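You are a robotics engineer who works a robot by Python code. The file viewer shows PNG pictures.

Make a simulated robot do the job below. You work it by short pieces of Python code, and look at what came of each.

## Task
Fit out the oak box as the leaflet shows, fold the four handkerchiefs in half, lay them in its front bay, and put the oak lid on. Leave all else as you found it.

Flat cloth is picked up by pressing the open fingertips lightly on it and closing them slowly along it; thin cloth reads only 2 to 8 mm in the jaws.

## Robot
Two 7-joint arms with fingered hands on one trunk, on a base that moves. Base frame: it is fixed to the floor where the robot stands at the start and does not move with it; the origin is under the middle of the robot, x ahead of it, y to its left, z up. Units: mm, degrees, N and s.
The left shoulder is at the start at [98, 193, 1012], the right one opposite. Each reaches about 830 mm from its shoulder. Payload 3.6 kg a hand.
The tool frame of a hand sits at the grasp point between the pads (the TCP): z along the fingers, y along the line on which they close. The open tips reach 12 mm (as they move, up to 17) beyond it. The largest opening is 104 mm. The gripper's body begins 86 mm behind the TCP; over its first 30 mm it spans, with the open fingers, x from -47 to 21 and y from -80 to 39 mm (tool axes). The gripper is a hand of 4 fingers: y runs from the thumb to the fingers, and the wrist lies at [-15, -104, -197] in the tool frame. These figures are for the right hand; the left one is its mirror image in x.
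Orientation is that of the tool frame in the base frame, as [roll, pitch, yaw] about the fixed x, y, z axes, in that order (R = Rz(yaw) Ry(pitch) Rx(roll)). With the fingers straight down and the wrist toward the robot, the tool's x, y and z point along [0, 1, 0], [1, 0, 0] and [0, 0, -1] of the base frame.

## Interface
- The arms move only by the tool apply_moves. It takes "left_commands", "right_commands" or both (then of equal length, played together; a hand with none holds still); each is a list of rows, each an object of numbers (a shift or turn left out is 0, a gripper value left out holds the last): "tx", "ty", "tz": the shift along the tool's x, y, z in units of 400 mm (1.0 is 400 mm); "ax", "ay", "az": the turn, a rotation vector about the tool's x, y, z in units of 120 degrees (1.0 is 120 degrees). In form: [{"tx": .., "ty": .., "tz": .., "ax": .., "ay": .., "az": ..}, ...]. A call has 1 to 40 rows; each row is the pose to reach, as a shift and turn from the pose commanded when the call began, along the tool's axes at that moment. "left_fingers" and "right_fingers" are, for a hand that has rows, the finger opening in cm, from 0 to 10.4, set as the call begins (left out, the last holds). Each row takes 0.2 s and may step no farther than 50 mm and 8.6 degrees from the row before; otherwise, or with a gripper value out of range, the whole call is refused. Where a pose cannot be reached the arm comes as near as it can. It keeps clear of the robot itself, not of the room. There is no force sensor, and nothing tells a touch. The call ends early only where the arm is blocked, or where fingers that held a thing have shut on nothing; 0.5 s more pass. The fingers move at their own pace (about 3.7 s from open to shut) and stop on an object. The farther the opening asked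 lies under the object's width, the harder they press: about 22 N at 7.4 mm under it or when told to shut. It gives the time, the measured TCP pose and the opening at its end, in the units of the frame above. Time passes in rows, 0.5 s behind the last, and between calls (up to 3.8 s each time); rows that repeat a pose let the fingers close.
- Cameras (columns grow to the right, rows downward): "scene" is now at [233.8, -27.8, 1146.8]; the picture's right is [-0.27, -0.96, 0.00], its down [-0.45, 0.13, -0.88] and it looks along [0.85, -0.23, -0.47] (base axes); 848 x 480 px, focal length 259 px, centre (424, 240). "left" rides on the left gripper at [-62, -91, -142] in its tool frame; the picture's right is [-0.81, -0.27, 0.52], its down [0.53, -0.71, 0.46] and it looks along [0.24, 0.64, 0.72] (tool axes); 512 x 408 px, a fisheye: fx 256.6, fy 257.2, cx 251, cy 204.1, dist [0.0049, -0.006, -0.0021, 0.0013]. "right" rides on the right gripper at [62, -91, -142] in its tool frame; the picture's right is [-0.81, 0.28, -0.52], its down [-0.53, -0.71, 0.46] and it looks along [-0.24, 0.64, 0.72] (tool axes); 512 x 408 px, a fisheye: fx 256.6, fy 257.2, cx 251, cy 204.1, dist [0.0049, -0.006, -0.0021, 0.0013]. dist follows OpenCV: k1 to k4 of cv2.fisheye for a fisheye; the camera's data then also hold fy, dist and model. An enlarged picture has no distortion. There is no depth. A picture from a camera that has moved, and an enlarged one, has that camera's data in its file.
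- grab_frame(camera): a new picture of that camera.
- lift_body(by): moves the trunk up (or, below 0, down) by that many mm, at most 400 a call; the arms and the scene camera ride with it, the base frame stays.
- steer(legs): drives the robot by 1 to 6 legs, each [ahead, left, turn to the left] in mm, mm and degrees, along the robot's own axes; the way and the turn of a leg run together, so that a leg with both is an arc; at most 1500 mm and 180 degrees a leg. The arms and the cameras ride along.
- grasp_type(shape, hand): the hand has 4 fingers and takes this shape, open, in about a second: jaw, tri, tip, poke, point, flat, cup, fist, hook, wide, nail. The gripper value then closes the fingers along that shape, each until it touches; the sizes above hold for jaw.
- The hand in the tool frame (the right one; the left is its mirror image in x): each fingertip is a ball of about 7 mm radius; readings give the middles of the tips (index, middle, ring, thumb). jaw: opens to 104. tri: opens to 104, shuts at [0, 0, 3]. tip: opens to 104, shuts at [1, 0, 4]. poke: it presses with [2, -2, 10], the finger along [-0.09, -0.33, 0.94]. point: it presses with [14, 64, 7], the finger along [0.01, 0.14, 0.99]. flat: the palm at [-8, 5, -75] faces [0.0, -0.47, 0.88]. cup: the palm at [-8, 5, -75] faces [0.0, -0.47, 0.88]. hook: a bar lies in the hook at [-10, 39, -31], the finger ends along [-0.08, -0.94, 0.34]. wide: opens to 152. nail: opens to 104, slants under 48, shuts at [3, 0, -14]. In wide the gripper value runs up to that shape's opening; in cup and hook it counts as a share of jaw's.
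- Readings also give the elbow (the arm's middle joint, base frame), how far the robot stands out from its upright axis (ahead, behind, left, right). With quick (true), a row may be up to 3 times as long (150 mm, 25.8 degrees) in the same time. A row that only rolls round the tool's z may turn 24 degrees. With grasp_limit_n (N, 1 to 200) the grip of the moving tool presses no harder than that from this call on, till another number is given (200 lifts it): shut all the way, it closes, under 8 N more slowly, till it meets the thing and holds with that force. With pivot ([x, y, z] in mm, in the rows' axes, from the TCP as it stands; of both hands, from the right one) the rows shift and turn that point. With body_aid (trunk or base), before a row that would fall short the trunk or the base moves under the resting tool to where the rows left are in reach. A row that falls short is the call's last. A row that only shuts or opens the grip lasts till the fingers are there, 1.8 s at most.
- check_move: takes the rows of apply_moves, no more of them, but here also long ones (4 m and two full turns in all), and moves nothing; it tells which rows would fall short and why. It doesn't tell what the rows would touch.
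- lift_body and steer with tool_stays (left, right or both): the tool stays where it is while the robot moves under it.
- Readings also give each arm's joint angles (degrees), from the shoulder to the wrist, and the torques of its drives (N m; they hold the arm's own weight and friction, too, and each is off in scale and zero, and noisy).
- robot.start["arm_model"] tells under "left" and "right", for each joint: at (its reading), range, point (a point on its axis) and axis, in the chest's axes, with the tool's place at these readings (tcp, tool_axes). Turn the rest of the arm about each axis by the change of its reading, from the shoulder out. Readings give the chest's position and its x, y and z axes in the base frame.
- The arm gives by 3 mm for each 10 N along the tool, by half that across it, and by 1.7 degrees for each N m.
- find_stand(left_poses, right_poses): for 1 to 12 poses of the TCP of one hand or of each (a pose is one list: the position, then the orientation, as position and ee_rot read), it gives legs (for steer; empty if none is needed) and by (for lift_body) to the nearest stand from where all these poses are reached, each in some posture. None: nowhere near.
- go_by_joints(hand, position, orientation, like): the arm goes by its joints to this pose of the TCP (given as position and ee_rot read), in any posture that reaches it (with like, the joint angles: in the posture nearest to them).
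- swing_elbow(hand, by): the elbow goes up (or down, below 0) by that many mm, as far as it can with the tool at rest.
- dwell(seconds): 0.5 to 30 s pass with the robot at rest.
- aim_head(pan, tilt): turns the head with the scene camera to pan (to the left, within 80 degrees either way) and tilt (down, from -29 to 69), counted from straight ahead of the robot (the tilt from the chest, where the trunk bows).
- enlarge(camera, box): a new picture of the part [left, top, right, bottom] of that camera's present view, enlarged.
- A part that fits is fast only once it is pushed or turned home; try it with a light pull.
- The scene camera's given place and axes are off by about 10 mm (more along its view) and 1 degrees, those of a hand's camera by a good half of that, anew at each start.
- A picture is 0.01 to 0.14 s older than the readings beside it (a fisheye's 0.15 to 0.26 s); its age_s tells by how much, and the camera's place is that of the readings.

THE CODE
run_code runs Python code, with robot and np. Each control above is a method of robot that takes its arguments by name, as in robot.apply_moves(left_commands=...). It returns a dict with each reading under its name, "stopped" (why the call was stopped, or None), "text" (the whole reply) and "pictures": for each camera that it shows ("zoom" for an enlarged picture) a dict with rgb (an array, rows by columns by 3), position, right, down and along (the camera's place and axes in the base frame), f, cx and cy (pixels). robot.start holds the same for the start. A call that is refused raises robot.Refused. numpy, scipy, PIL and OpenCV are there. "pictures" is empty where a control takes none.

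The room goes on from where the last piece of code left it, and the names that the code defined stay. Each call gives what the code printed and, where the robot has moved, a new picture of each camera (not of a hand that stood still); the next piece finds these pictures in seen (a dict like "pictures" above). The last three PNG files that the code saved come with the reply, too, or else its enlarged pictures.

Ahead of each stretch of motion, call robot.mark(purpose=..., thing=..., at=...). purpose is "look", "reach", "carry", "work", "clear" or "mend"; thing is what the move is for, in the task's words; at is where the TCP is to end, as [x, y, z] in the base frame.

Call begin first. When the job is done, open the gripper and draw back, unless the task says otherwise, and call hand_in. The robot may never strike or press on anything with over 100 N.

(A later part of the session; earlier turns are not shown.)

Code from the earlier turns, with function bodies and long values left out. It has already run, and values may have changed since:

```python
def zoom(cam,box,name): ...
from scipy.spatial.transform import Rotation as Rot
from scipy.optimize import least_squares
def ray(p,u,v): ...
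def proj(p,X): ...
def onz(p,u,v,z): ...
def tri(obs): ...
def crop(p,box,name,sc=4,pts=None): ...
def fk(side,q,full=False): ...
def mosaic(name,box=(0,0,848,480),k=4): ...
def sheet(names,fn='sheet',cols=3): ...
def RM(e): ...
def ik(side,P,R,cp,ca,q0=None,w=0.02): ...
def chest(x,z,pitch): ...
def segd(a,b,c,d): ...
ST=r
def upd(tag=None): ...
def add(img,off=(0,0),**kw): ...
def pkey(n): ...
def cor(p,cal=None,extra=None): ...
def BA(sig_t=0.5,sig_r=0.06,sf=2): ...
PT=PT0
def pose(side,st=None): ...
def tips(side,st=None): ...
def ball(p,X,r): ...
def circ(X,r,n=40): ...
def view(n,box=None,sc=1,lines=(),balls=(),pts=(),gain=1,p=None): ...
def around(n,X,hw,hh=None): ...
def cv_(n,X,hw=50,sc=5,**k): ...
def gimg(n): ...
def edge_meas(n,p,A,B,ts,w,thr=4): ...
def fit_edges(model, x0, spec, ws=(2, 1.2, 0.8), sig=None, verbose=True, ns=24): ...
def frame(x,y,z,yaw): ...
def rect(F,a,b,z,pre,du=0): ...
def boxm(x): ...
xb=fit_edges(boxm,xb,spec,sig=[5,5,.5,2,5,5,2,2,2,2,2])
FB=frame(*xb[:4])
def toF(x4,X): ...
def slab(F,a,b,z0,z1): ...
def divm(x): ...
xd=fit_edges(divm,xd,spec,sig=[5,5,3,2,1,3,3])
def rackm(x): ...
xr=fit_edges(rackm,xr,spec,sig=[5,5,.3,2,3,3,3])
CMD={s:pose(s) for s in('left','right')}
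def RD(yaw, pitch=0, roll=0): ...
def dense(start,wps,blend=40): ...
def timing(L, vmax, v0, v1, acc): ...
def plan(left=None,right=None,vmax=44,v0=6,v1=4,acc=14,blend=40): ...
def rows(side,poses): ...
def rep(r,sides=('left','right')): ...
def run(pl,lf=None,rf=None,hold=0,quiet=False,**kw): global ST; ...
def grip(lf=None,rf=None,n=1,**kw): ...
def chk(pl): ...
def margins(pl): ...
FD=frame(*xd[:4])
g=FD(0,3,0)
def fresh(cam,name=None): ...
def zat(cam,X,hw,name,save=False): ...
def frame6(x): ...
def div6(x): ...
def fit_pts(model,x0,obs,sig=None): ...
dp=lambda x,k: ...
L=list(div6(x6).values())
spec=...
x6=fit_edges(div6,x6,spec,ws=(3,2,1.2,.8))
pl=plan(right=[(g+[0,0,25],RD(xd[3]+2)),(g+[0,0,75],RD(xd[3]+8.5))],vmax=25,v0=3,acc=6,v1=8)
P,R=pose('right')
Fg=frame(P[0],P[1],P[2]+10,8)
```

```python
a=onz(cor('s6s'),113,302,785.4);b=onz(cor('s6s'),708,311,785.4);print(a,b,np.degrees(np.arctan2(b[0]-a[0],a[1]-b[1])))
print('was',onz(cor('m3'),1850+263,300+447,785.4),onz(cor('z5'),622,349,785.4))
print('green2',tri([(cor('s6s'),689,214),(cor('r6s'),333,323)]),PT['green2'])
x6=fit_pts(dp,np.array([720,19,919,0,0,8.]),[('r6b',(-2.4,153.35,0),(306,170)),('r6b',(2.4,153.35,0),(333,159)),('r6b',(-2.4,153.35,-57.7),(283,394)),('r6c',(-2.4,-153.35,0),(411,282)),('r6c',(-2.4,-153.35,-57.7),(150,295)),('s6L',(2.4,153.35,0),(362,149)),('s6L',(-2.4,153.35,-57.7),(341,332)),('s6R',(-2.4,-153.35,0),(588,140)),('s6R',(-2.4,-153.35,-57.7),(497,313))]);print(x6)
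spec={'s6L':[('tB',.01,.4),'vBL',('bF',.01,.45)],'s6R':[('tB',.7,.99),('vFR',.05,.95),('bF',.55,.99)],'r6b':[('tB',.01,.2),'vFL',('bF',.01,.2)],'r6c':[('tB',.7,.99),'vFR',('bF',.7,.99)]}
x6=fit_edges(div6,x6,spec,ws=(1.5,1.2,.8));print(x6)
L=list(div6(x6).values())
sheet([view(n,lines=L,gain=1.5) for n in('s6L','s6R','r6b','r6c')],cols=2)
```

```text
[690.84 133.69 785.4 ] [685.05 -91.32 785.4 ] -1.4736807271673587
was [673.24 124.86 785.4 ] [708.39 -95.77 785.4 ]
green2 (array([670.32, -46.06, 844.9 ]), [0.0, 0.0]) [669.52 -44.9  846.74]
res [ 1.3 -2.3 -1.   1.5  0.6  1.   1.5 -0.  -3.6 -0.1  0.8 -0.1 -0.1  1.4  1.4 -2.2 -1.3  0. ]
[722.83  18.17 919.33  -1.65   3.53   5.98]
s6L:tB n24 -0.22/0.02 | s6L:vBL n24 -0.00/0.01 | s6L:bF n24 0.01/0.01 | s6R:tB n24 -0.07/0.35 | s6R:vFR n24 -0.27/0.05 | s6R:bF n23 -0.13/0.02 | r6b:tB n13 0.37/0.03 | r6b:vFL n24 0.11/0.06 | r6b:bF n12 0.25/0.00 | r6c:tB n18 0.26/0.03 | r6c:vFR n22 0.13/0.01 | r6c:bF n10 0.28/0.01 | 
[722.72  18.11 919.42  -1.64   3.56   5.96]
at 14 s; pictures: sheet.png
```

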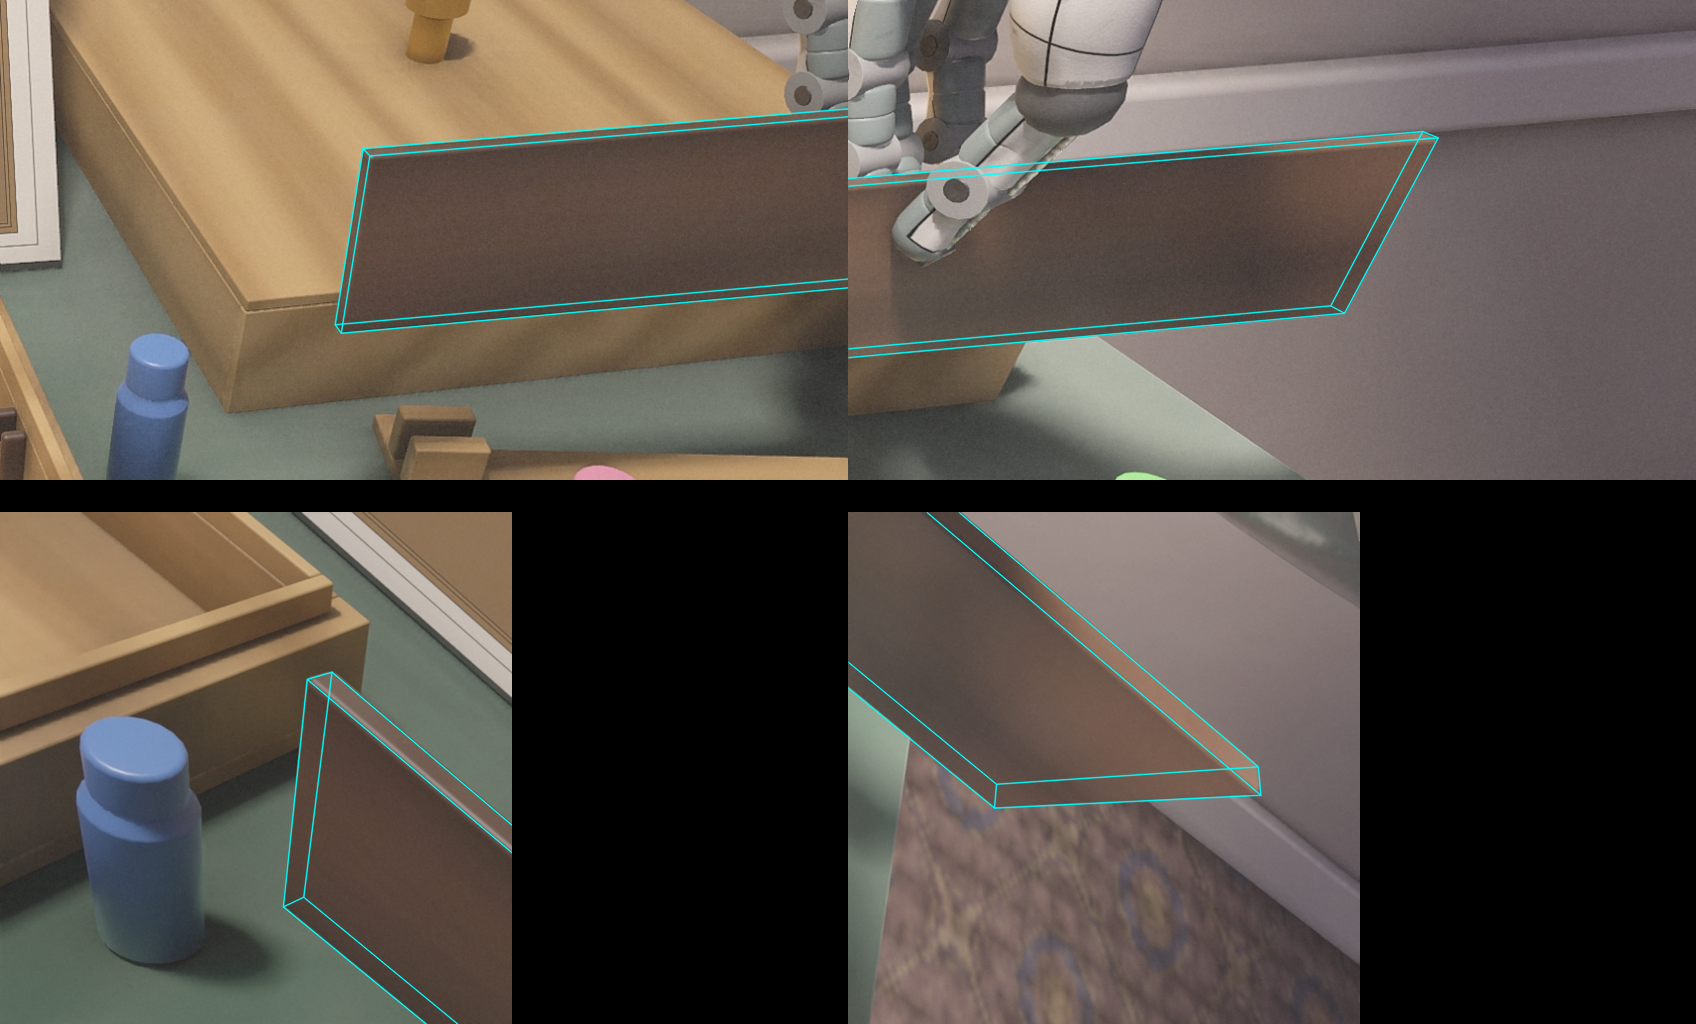

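```python
def Rx6(x):return Rot.from_euler('xyz',x[3:6],degrees=True).as_matrix()
def tcp_for(side,xobj,xdes):
    # commanded TCP pose that takes the held object from pose xobj (now) to xdes
    P,R=CMD[side];D=Rx6(xdes)@Rx6(xobj).T
    return np.array(xdes[:3])+D@(P-xobj[:3]),D@R
xdes=np.r_[FB(54.1,0,48.5+57.7+6),0,0,xb[3]]
Pt,Rt=tcp_for('right',x6,xdes);P,R=CMD['right'];print(Pt,Rot.from_matrix(Rt).as_euler('xyz',degrees=True))
m1=P+(Pt-P)*0.15;m1[2]=925;m2=Pt+[0,0,42]
pl=plan(right=[(m1,R),(m2,Rt,30),(Pt,Rt)],vmax=42,acc=10);chk(pl);margins(pl)
robot.mark(purpose="carry", thing="divider", at=Pt.tolist())
run(pl)
def look_div(tag,x):
    F=frame6(x)
    zat('scene',F(0,140,-55),70,'sL'+tag);zat('scene',F(0,-140,-55),70,'sR'+tag);zat('right',F(0,145,-40),42,'rL'+tag);zat('right',F(0,-145,-40),35,'rR'+tag);zat('left',F(0,145,-45),28,'lL'+tag)
    return [k+tag for k in('sL','sR','rL','rR','lL')]
N=look_div('7',xdes)
L=list(div6(xdes).values())+list(rect(FB,135.16,155.23,48.5,'i').values())
sheet([view(n,lines=L,gain=1.5) for n in N],cols=2)
```

```text
[679.78 416.45 882.7 ] [176.18  -0.86 111.39]
15 rows: every row is in reach
right fingertips at the last pose, as now bent (base frame): [[685.0, 422.0, 879.0], [688.0, 409.0, 879.0], [691.0, 392.0, 882.0], [671.0, 413.0, 880.0]]
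right [9, 13, 18, 24, 30, 36, 35, 35, 35, 35, 34, 35, 36, 37, 37] [ 132.   23.  -85.   99. -121.   78. -113.]
right t 17.1 pos [679.4 416.1 882.8] err [-0.38 -0.35  0.1 ] rot [176.3, -0.8, 111.4] w 0.0 q [131.6, 23.5, -84.7, 98.7, -121.5, 78.1, -113.5]
at 17 s; pictures: scene, right, sheet.png
```

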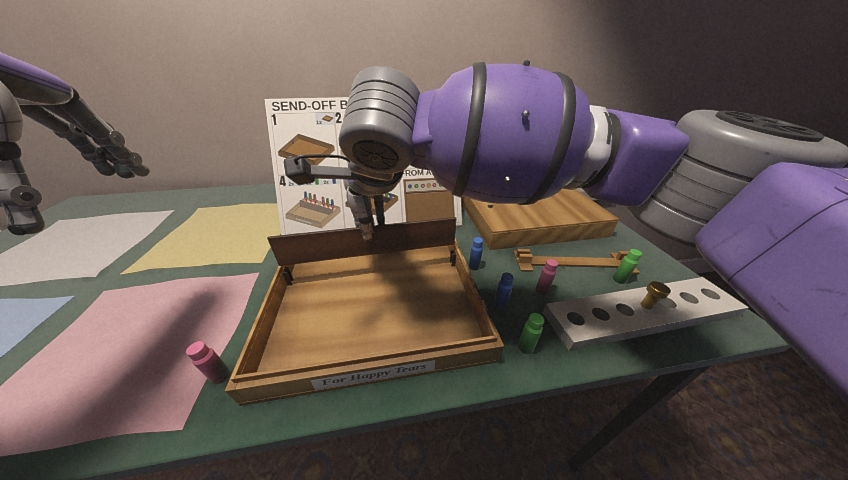

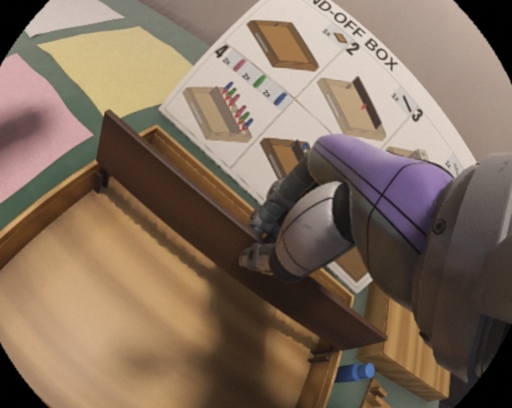

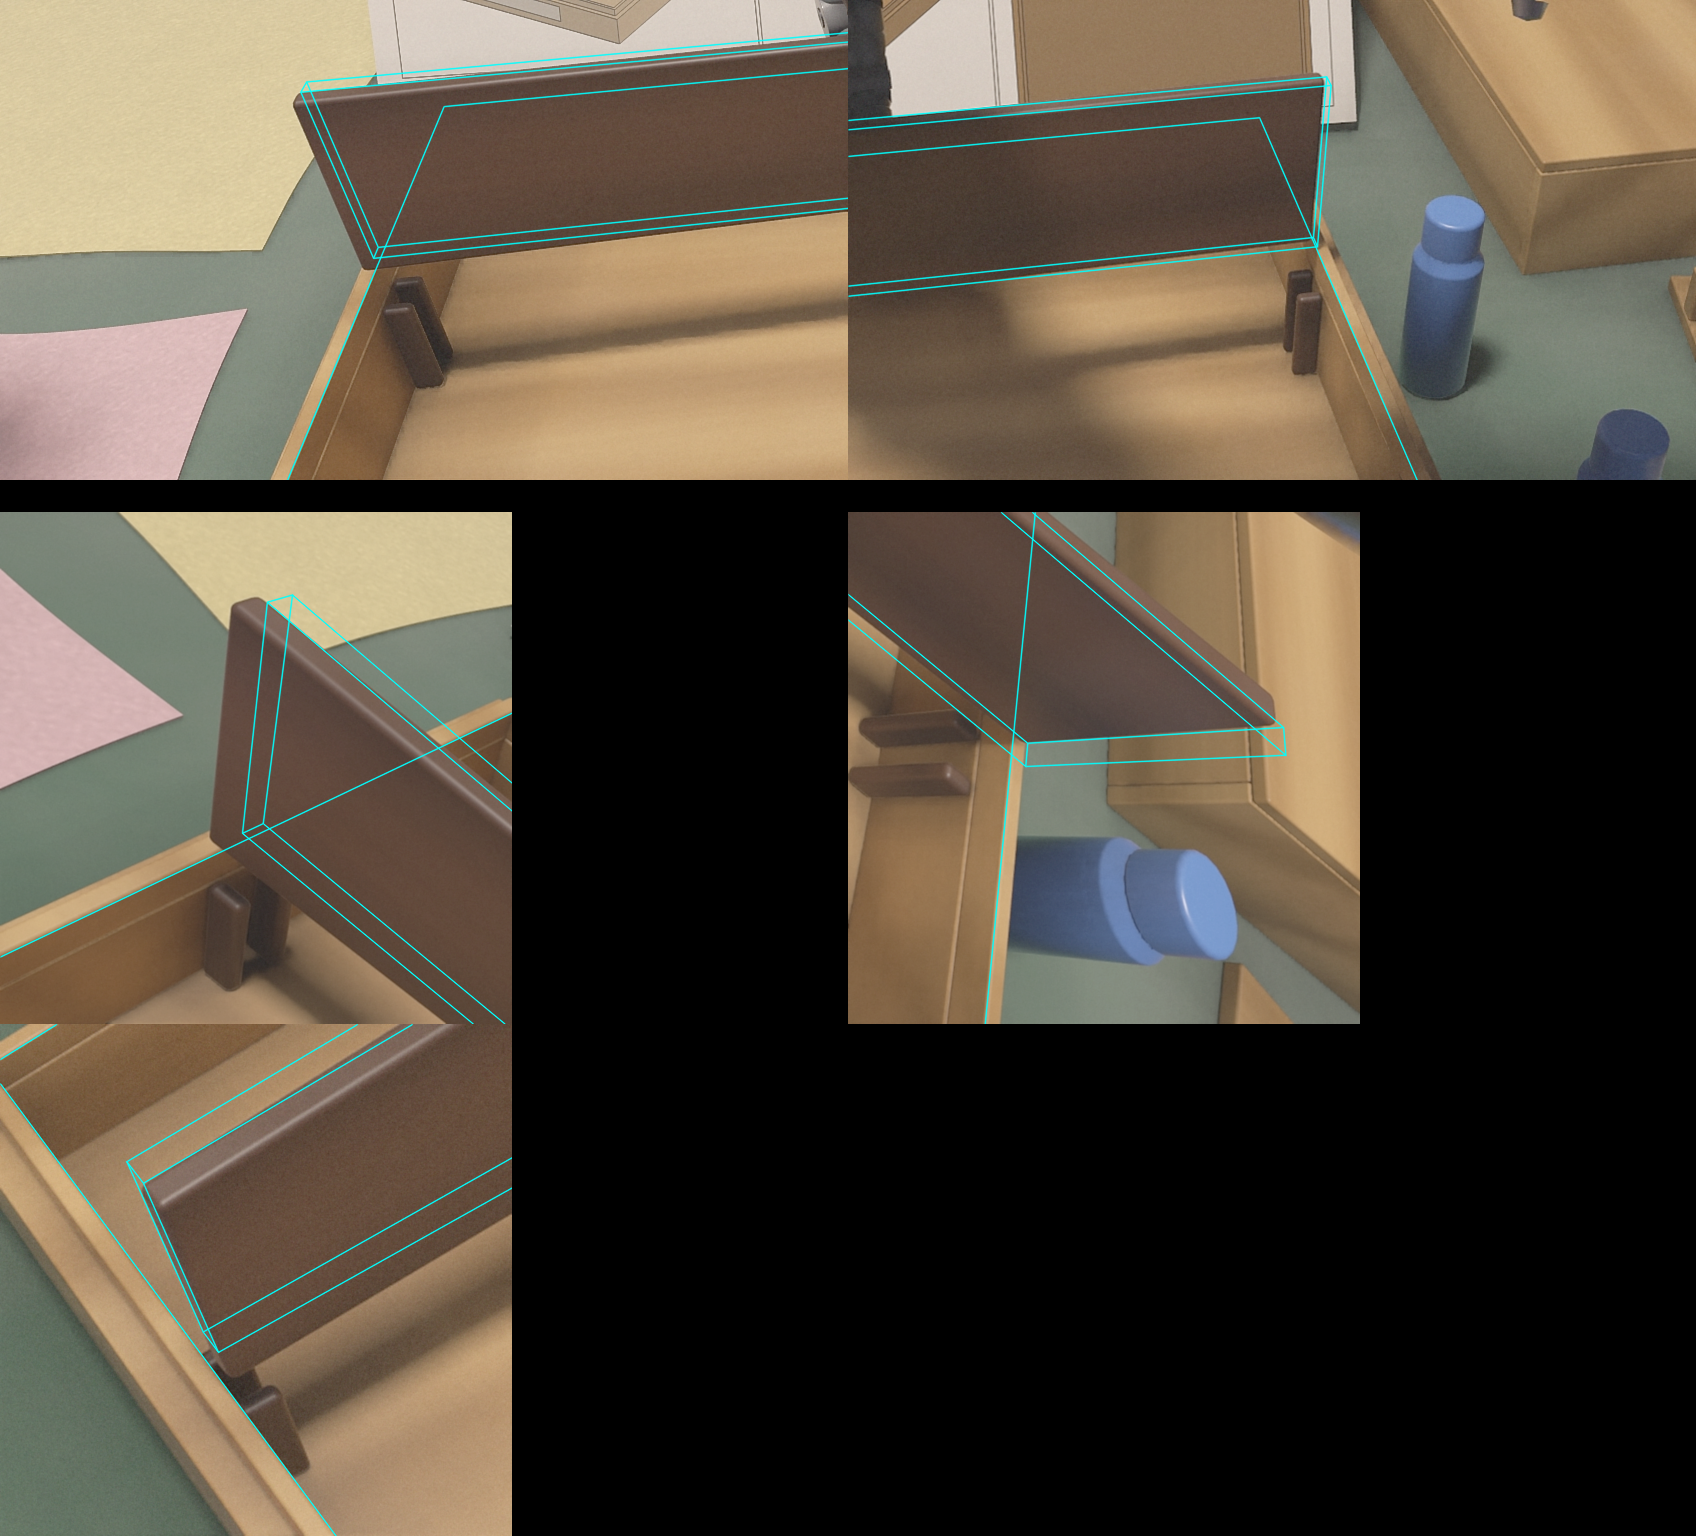

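```python
def fit_div(tag,x,ws=(2,1.2,.8),v=True):
    spec={'sL'+tag:[('tB',.01,.4),('vFL',.05,.7),('bF',.05,.45)],'sR'+tag:[('tB',.7,.99),('vFR',.05,.95),('bF',.6,.95)],'rL'+tag:[('tB',.01,.2),'vFL',('bF',.03,.2)],'rR'+tag:[('tB',.7,.99),'vFR',('bF',.7,.95)],'lL'+tag:[('tB',.01,.3),('bF',.03,.3),'vBL']}
    return fit_edges(div6,x,spec,ws=ws,verbose=v)
def relbox(x):
    F=frame6(x);print('bottom L',toF(xb,F(0,153.35,-57.7)),'bottom R',toF(xb,F(0,-153.35,-57.7)),'top mid',toF(xb,F(0,0,0)),'ang',x[3:]-[0,0,xb[3]])
x7=xdes+[-.5,0,0,0,0,1.7]
x7=fit_div('7',x7);relbox(x7)
N=look_div('7b',x7);x7b=fit_div('7b',x7,v=False);relbox(x7b)
L=list(div6(x7b).values())+list(rect(FB,135.16,155.23,48.5,'i').values())
def ribs():
    o=[]
    for su in(48.3,59.9):
        for sv in(1,-1):
            F=frame(*FB(su,sv*151.2,0),xb[3]);o+=list(slab(F,2,4,7,38.5).values())
    return o
sheet([view(n,lines=L+ribs(),gain=1.5) for n in N],cols=2)
```

```text
sL7:tB n23 -0.22/0.01 | sL7:vFL n24 -0.17/0.01 | sL7:bF n22 0.06/0.01 | sR7:tB n24 -0.23/0.02 | sR7:vFR n24 -0.27/0.01 | sR7:bF n20 0.00/0.01 | rL7:tB n18 0.12/0.02 | rL7:vFL n24 0.49/0.04 | rL7:bF n18 -0.04/0.02 | rR7:tB n13 0.38/0.02 | rR7:vFR n24 -0.01/0.04 | rR7:bF n10 0.25/0.01 | lL7:tB n10 0.25/0.03 | lL7:bF n11 0.04/0.03 | lL7:vBL n23 0.19/0.01 | 
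bottom L [ 48.03 154.33  55.17] bottom R [  58.41 -152.19   53.57] top mid [ 53.65   0.79 112.06] ang [0.3  0.42 1.94]
bottom L [ 47.96 154.32  55.21] bottom R [  58.45 -152.19   53.59] top mid [ 53.64   0.77 112.09] ang [0.3  0.42 1.96]
at 17 s; pictures: sheet.png
```

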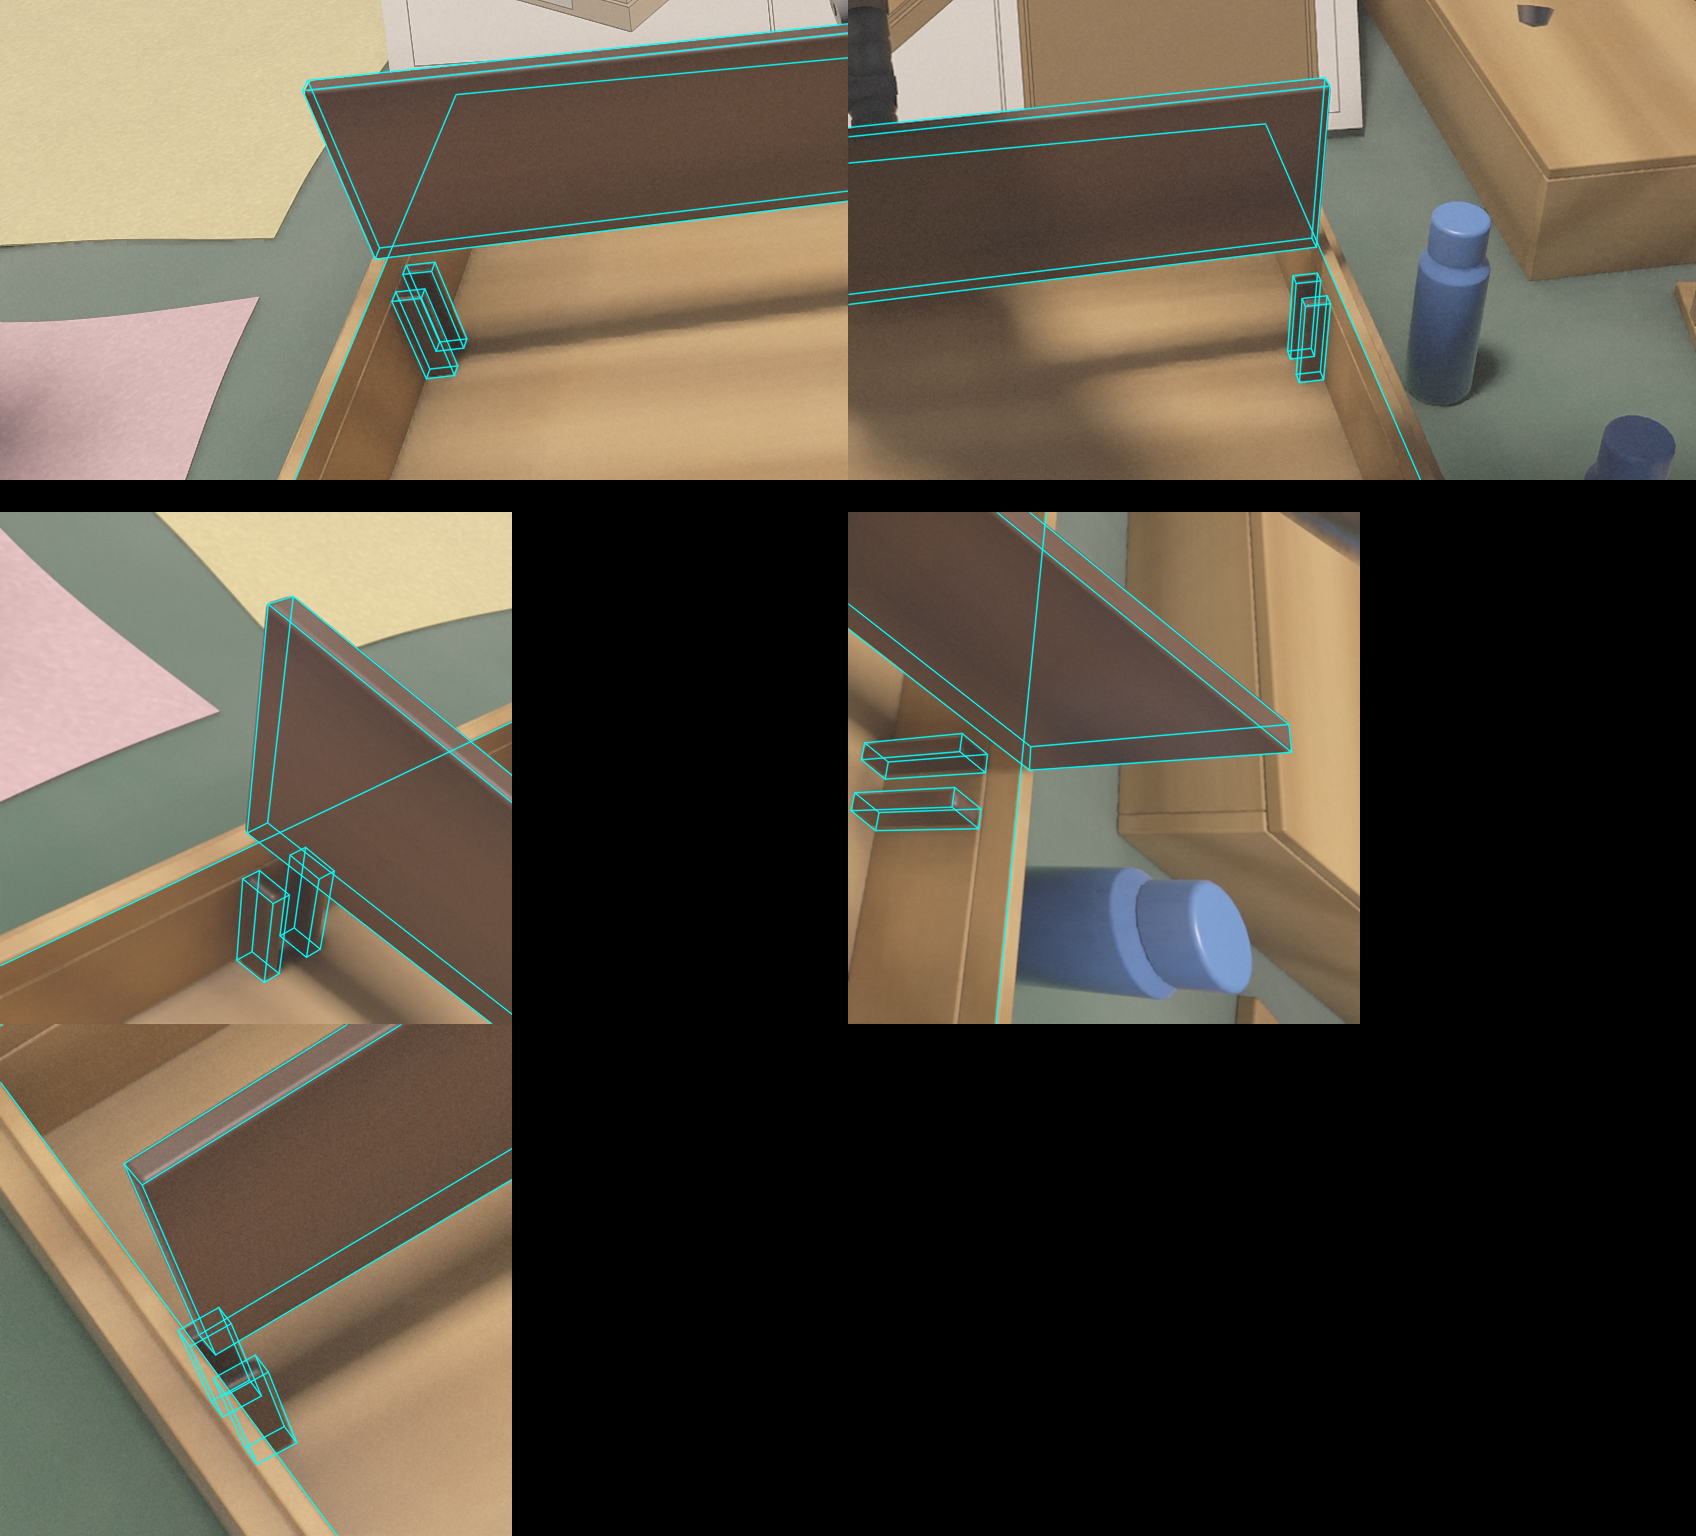

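```python
def dv(h):return np.r_[FB(54.1,0,h+57.7),0,0,xb[3]]
A=tcp_for('right',x7b,dv(52));B=tcp_for('right',x7b,dv(41.5))
pl=plan(right=[A,B],vmax=8,v0=5,v1=3,blend=3)
robot.mark(purpose="carry", thing="divider", at=B[0].tolist())
run(pl)
N=look_div('8',dv(41.5));x8=fit_div('8',dv(41.5));relbox(x8)
L=list(div6(x8).values())
sheet([view(n,gain=1.5) for n in N[2:]])
```

```text
right t 18.0 pos [680.4 415.4 869.6] err [-0.16 -0.37 -0.18] rot [176.1, -0.7, 109.6] w 0.0 q [130.5, 23.2, -85.8, 99.2, -123.8, 78.4, -110.7]
sL8:tB n24 0.17/0.02 | sL8:vFL n21 -0.48/0.01 | sL8:bF n22 0.18/0.04 | sR8:tB n24 0.34/0.02 | sR8:vFR n20 -0.11/0.03 | sR8:bF n24 0.01/0.04 | rL8:tB n15 -0.43/0.01 | rL8:vFL n22 0.02/0.01 | rL8:bF n22 -0.21/0.01 | rR8:tB n11 -0.47/0.02 | rR8:vFR n24 0.07/0.03 | rR8:bF n11 -0.19/0.01 | lL8:bF n2 0.42/0.28 | lL8:vBL n24 0.66/0.04 | 
bottom L [ 53.31 153.43  42.67] bottom R [  54.35 -153.26   41.57] top mid [54.16 -0.12 99.82] ang [0.21 0.33 0.19]
at 18 s; pictures: scene, right, sheet.png
```

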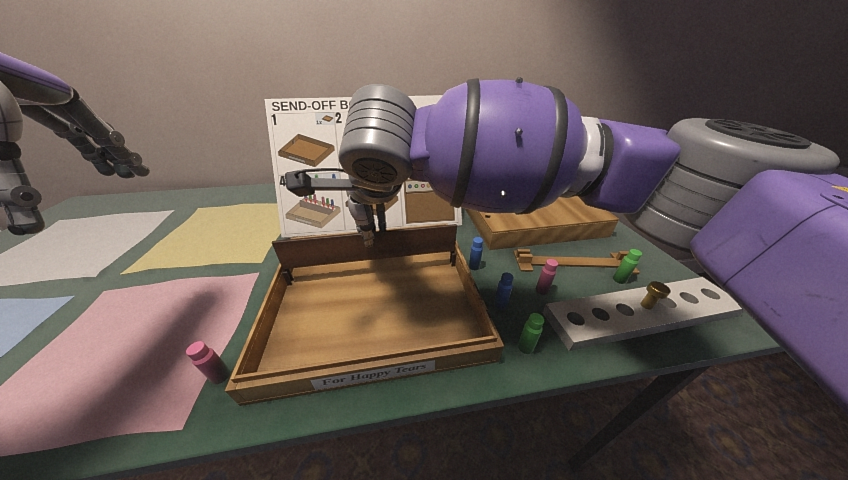

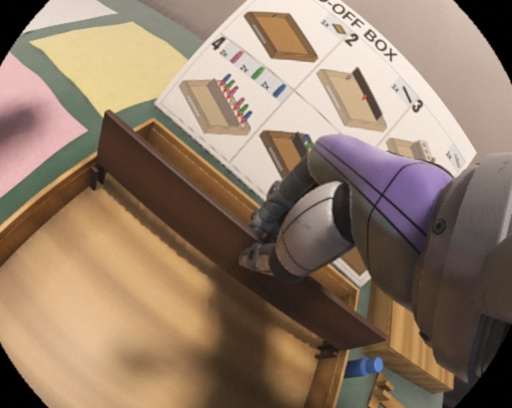

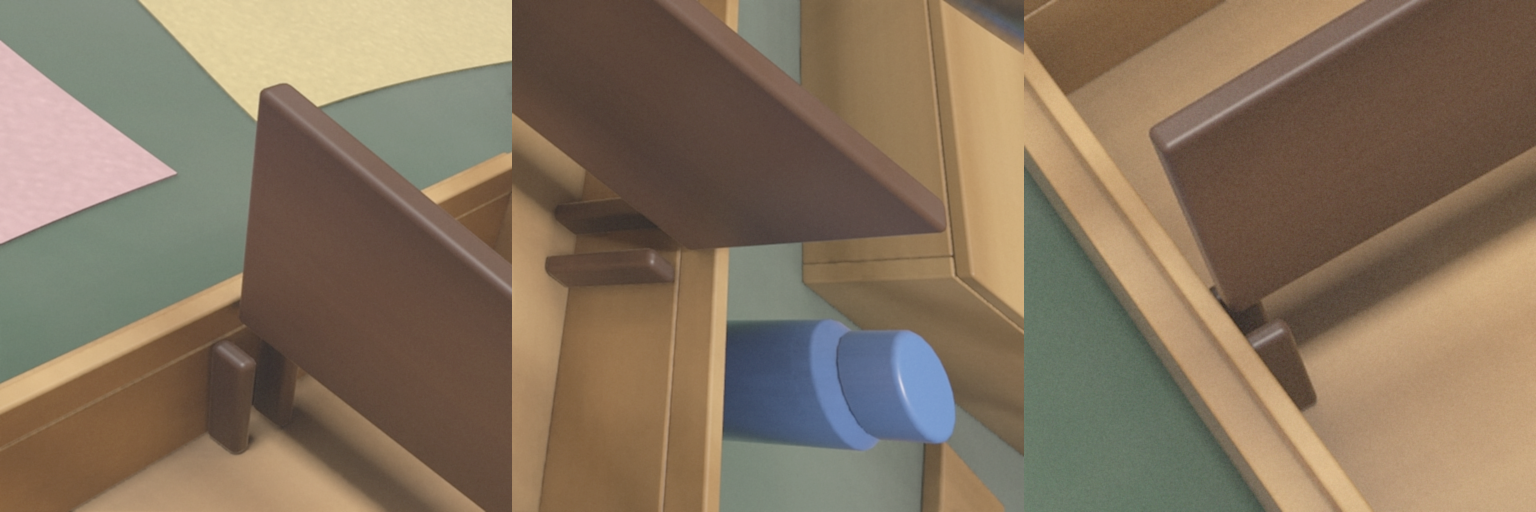

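```python
A=tcp_for('right',x8,dv(39.5));B=tcp_for('right',x8,dv(7.0))
pl=plan(right=[A,B],vmax=8,v0=2,v1=3,acc=3,blend=1)
robot.mark(purpose="carry", thing="divider", at=B[0].tolist())
run(pl)
N=look_div('9',dv(7))
L=list(div6(dv(7)).values())+list(rect(FB,135.16,155.23,48.5,'i').values())
sheet([view(n,lines=L,gain=1.5) for n in N],cols=2)
```

```text
right t 19.5 pos [680.3 416.1 835.1] err [-0.26  0.25  0.45] rot [175.6, -0.6, 109.1] w 0.0 q [127.3, 23.3, -88.1, 100.1, -128.5, 76.5, -107.8]
at 19 s; pictures: scene, right, sheet.png
```

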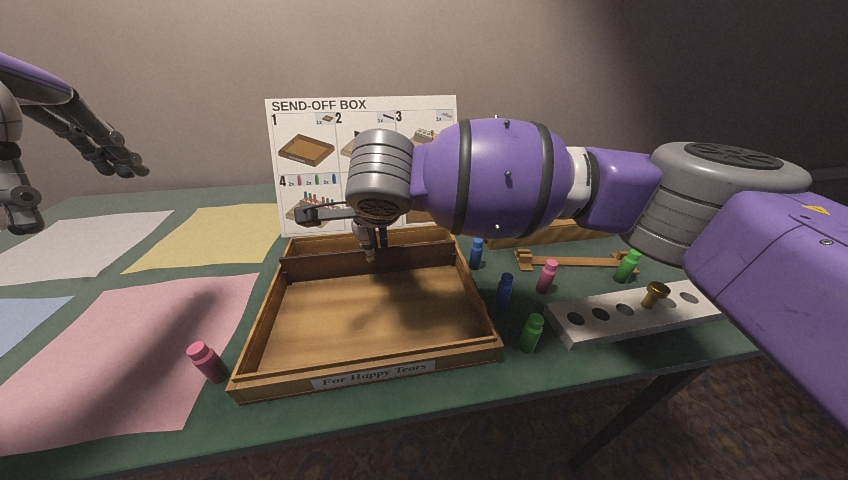

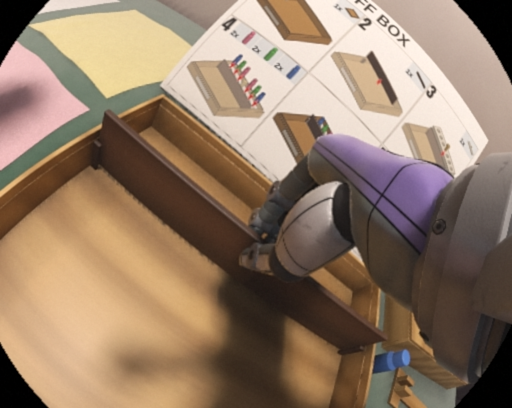

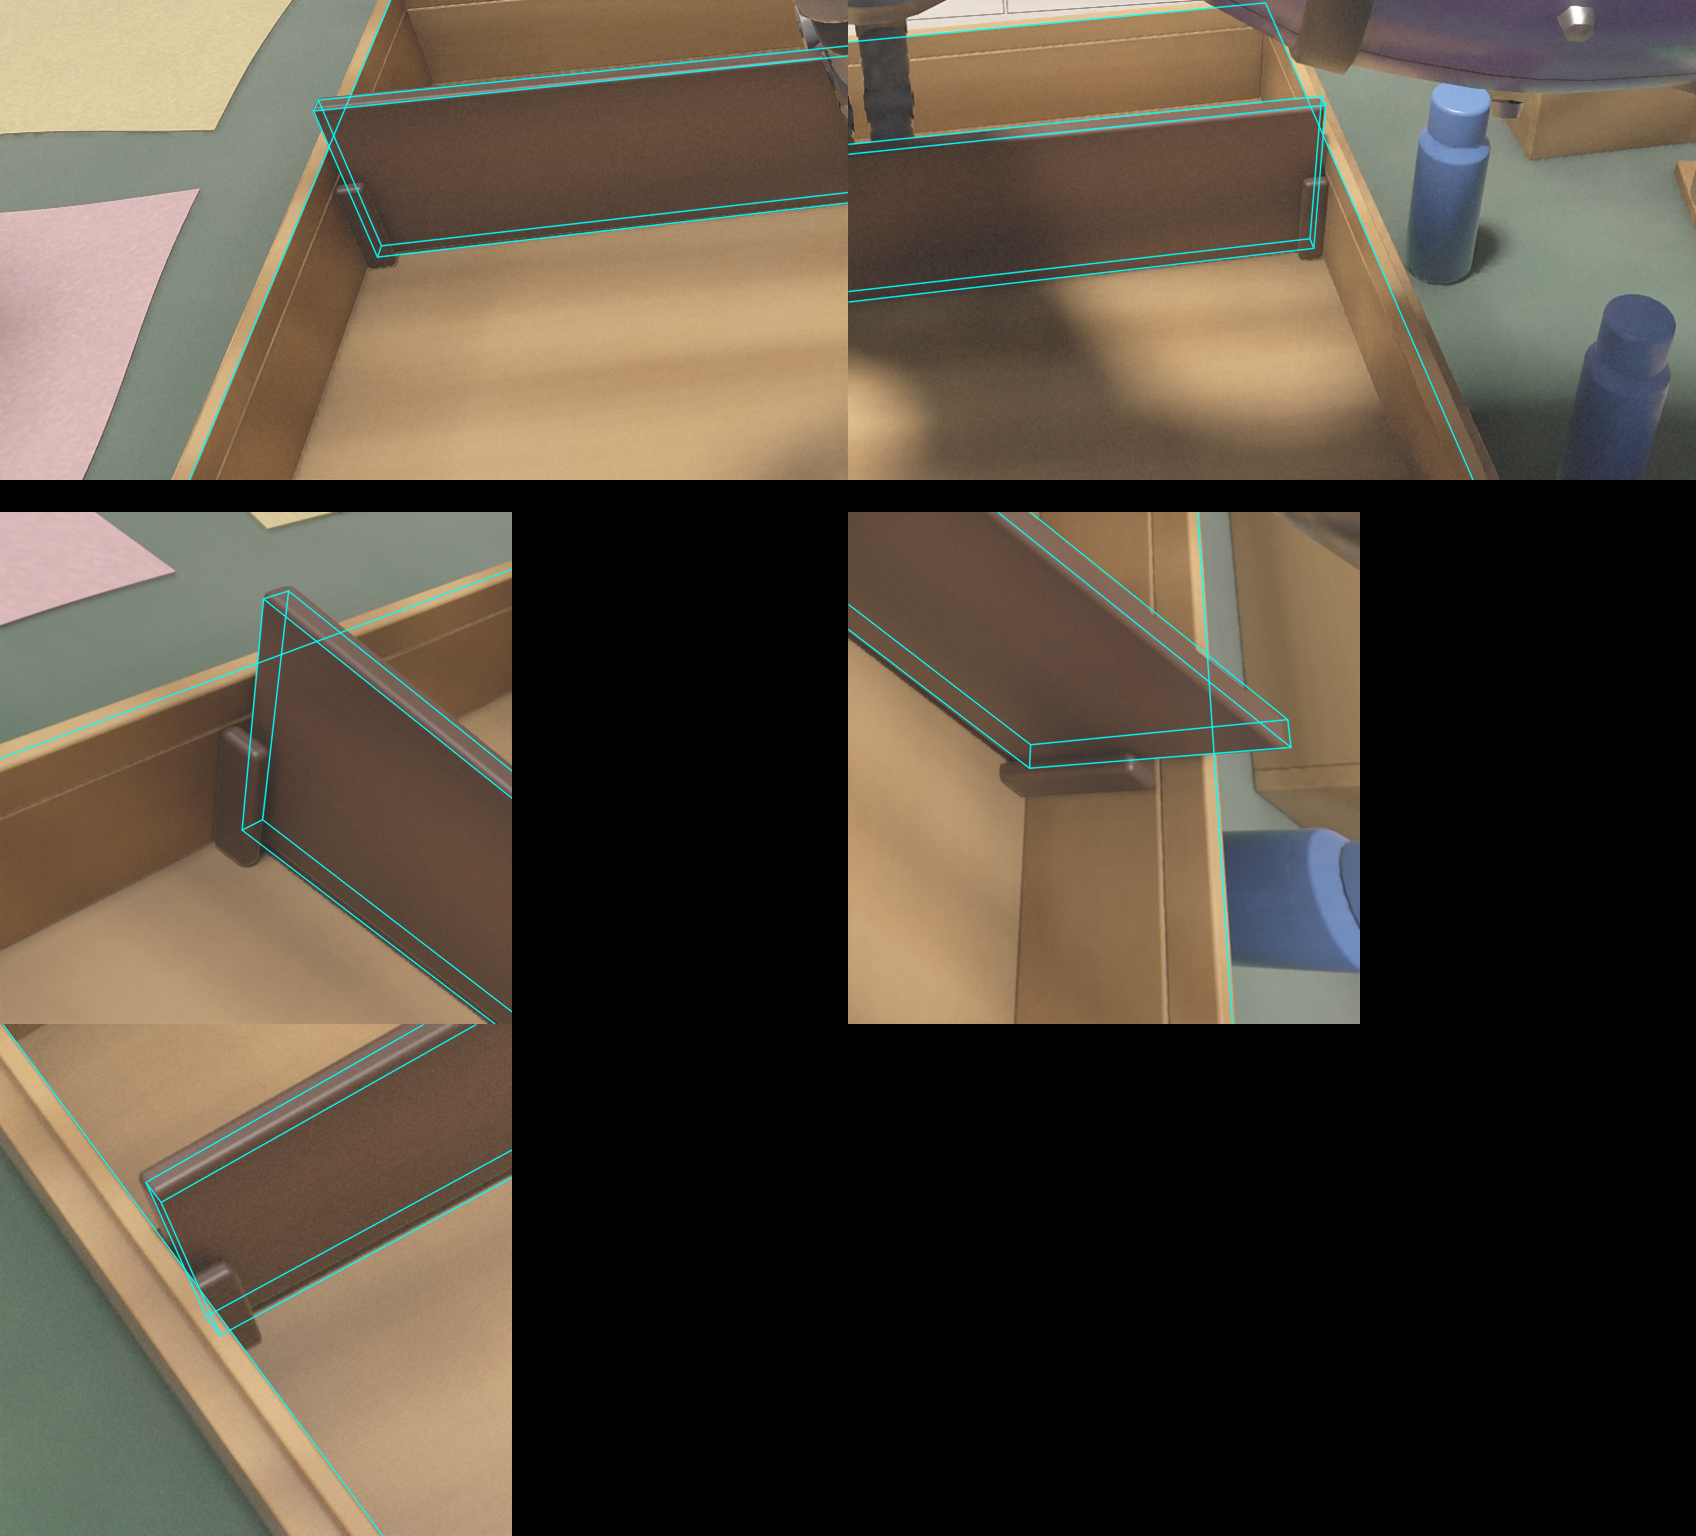

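```python
Pg,Rg=np.array([720.3,21.6,833.2]),RM([-179.8,0,99.7])
def tl_(X,P,R):return R.T@(X-P)
print('thumb IP closed',tl_(tri([(cor('s5a'),451,228),(cor('r5a'),231,275)])[0],Pg,Rg))
print('index DIP closed',tl_(tri([(cor('s5a'),367,187),(cor('r5a'),251,70)])[0],Pg,Rg))
P3,R3=np.array([571.4,204.6,998.4]),RM([180,0,100.1])
print('thumb IP open',tl_(tri([(cor('m3'),1850+371,300+171),(cor('r3g'),319,70)])[0],P3,R3))
# side silhouettes: intersect rays with the plane x=0 of the tool
def onplane(p,u,v,P,n):
    o,d=ray(p,u,v);return o+d*((P-o)@n)/(d@n)
for n,pts,(P,R) in(('s5a',[(410,265),(432,290),(470,265),(500,225),(540,193),(590,180),(612,130),(632,50),(500,150),(490,100),(455,200)],(Pg,Rg)),('s4a',[(440,290),(465,320),(510,290),(555,262),(585,215),(618,180),(635,100),(520,160),(505,100),(475,240)],(Pg,Rg))):
    print(n,[tl_(onplane(cor(n),u,v,P,R[:,0]),P,R)[1:].round().tolist() for u,v in pts])
cp=np.array(ST['chest position']);ca=np.array(ST['chest axes'])
FR=frame(*xr[:4]);K=FR(0,0,56);K2=FB(98.5,0,63)
for yw in(-60,-40,-20,-10,0,10,20,30):
    o=[]
    for X in(K,K+[0,0,75],K2+[0,0,60],K2):
        q,ep,er,mg=ik('right',X,RD(10+yw),cp,ca,ST['right_joint angles']);o.append((round(mg) if ep<1 else -round(ep),round(q[6])))
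    print(yw,o)
```

```text
thumb IP closed [  9.44 -16.27 -17.08]
index DIP closed [ 13.    16.03 -10.87]
thumb IP open [ 10.17 -51.45 -18.94]
s5a [[1.0, 11.0], [-10.0, 12.0], [-19.0, -4.0], [-23.0, -22.0], [-30.0, -38.0], [-43.0, -51.0], [-42.0, -67.0], [-37.0, -88.0], [-12.0, -41.0], [-2.0, -52.0], [-5.0, -18.0]]
s4a [[-13.0, 9.0], [-25.0, 11.0], [-35.0, -8.0], [-44.0, -25.0], [-46.0, -43.0], [-50.0, -57.0], [-44.0, -79.0], [-19.0, -44.0], [-6.0, -56.0], [-17.0, -13.0]]
-60 [(14, -80), (4, -87), (3, -74), (6, -70)]
-40 [(12, -101), (15, -107), (10, -84), (14, -80)]
-20 [(14, -125), (17, -130), (20, -98), (24, -94)]
-10 [(16, -139), (19, -143), (26, -106), (30, -102)]
0 [(18, -154), (16, -156), (31, -115), (36, -111)]
10 [(3, -169), (2, -170), (37, -125), (41, -121)]
20 [(-20, -170), (-24, -170), (35, -137), (39, -133)]
30 [(-39, -170), (-49, -170), (22, -150), (25, -147)]
at 19 s; pictures: none, as the robot has not moved
```

```python
robot.mark(purpose="clear", thing="divider", at=CMD['right'][0].tolist())
grip(rf=14)
ST=robot.grasp_type(shape='tri',hand='right');print(ST['right_fingertips'],ST['right_width'],ST['right_position'],ST['t'])
```

```text
right t 20.8 pos [680.2 416.  834.9] err [-0.36  0.15  0.25] rot [175.6, -0.6, 109.1] w 14.6 q [127.3, 23.3, -88.2, 100.1, -128.5, 76.5, -107.9]
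[[9.7, 57.6, 2.6], [-8.8, 57.1, 3.8], [-25.0, -7.8, -51.0], [0.2, -59.6, 2.2]] 96.9 [680.0, 416.0, 835.1] 21.7
at 22 s; pictures: scene, right
```

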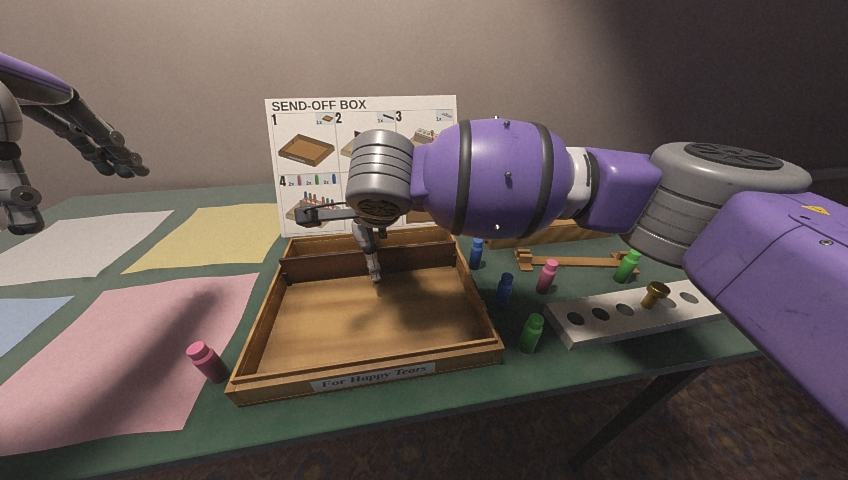

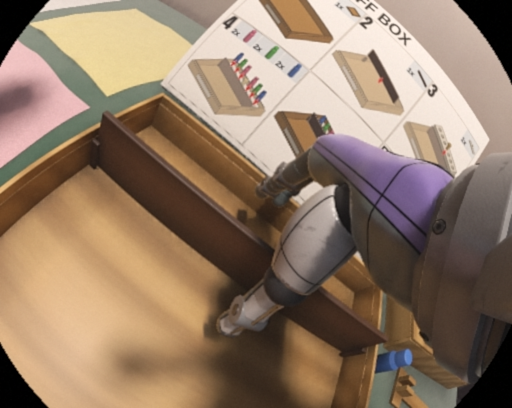

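```python
K=FR(0,0,0);K[2]=839.5
P,R=CMD['right']
pl=plan(right=[(P+[0,0,70],R),(K+[0,0,70],RD(5)),(K,None)],vmax=46);chk(pl);margins(pl)
robot.mark(purpose="reach", thing="bottle rack", at=K.tolist())
run(pl,rf=42);print(ST['right_fingertips'])
zat('scene',K,70,'s10');zat('right',K,45,'r10')
X=K.copy();X[2]=841.5
L=list(rackm(xr).values())+[circ(X,13),circ(X-[0,0,10],13)];B=[(t,6.5) for t in tips('right')]
sheet([view(n,lines=L,balls=B,gain=1.3) for n in('s10','r10')],cols=2)
```

```text
17 rows: every row is in reach
right fingertips at the last pose, as now bent (base frame): [[646.0, -18.0, 836.0], [652.0, -36.0, 836.0], [587.0, -57.0, 895.0], [533.0, -37.0, 839.0]]
right [37, 36, 34, 32, 32, 26, 22, 19, 16, 15, 15, 17, 19, 19, 18, 18, 18] [ 130.  102.  -87.  126. -107.   63. -146.]
right t 28.2 pos [591.8 -31.1 839.1] err [-0.18  0.41 -0.4 ] rot [-180.0, 0.2, 95.2] w 41.8 q [128.4, 102.1, -85.9, 126.7, -106.9, 62.6, -146.3]
[[8.6, 28.3, 3.6], [-9.0, 28.0, 4.2], [-24.7, -7.4, -55.2], [-0.8, -28.8, 3.2]]
at 28 s; pictures: scene, right, sheet.png
```

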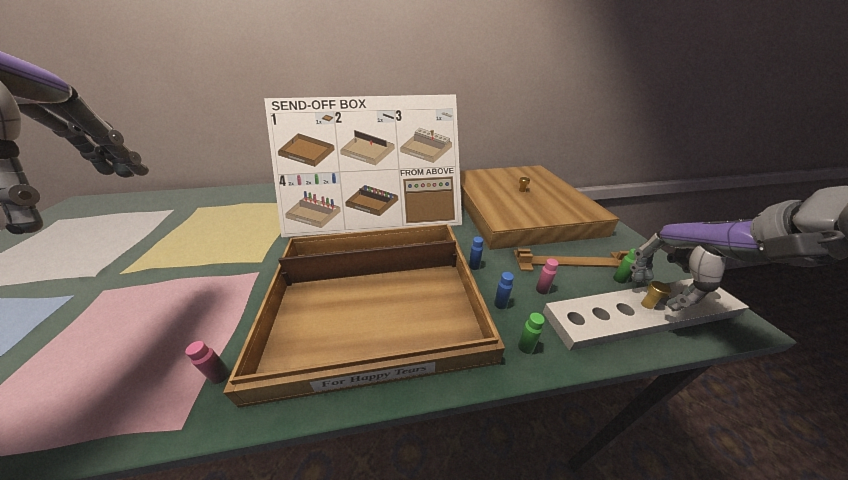

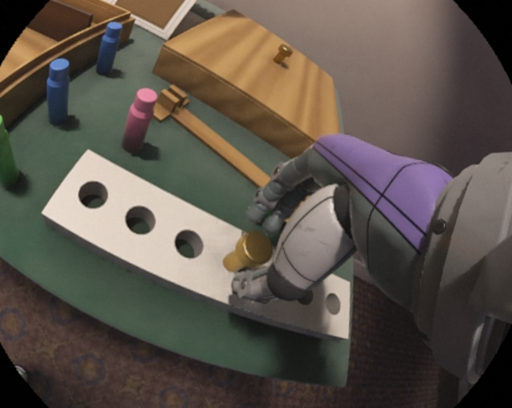

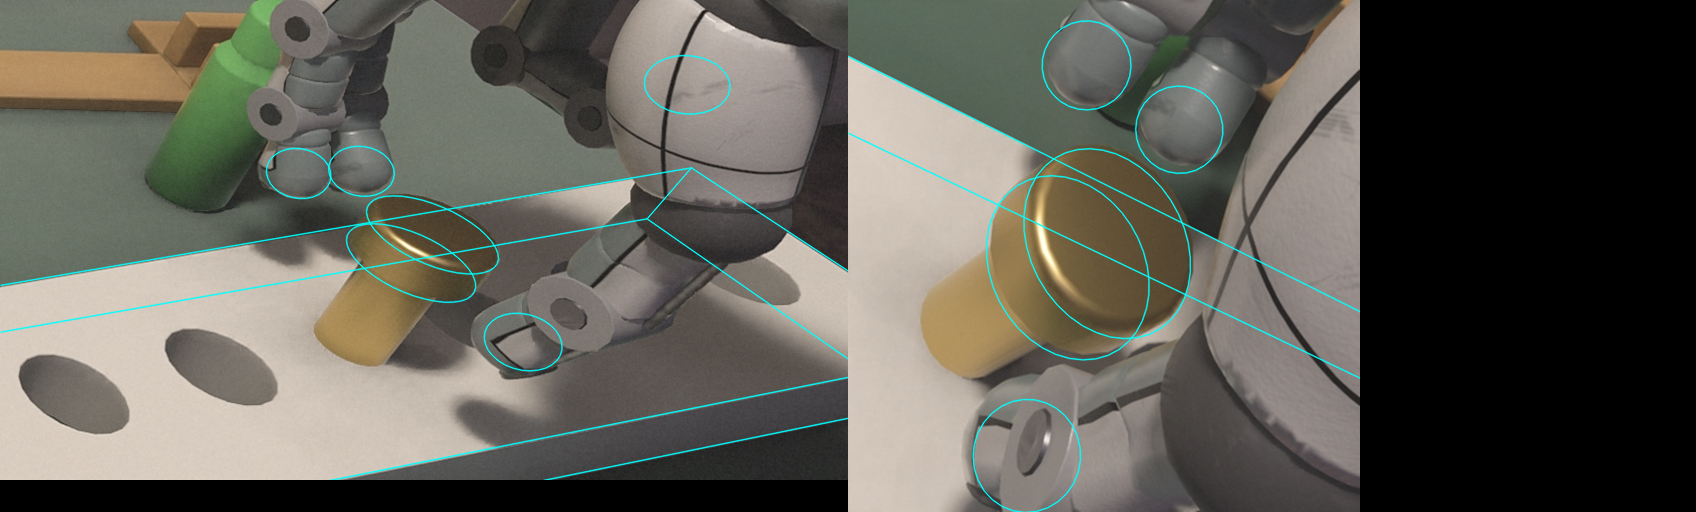

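```python
grip(rf=10,grasp_limit_n=20);print(ST['right_fingertips'])
assert 18<ST['right_width']<30
robot.mark(purpose="carry", thing="bottle rack", at=(K+[0,0,85]).tolist())
pl=plan(right=[(K+[0,0,85],None)],vmax=25,v0=3,acc=6,v1=6);run(pl);print(ST['right_fingertips'])
def rack6(x):return slab(frame6(x),34.6,153.35,-20.3,0)   # origin: middle of the top face
xk=np.r_[xr[0],xr[1],801.7+85,0,0,xr[3]]
def look_rack(tag,x,left=False):
    F=frame6(x)
    zat('scene',F(0,120,-10),80,'sL'+tag);zat('scene',F(0,-120,-10),80,'sR'+tag);zat('right',F(0,125,-10),60,'rL'+tag);zat('right',F(-10,-130,-10),45,'rR'+tag)
    if left:zat('left',F(0,130,-10),35,'lL'+tag)
    return [k+tag for k in('sL','sR','rL','rR')+(('lL',) if left else ())]
N=look_rack('11',xk)
sheet([view(n,lines=list(rack6(xk).values()),gain=1.2) for n in N],cols=2)
```

```text
right t 29.5 pos [591.9 -31.7 839.2] err [-0.08 -0.19 -0.3 ] rot [179.9, 0.2, 95.2] w 16.7 q [128.4, 102.1, -85.9, 126.7, -106.9, 62.5, -146.3]
[[10.3, 14.7, 3.9], [-9.0, 14.3, 3.3], [-25.5, -6.6, -59.6], [-0.3, -16.8, 3.4]]
Traceback (most recent call last):
  File "code36", line 3, in <module>
    assert 18<ST['right_width']<30
           ^^^^^^^^^^^^^^^^^^^^^^^
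AssertionError
at 29 s; pictures: scene, right
```

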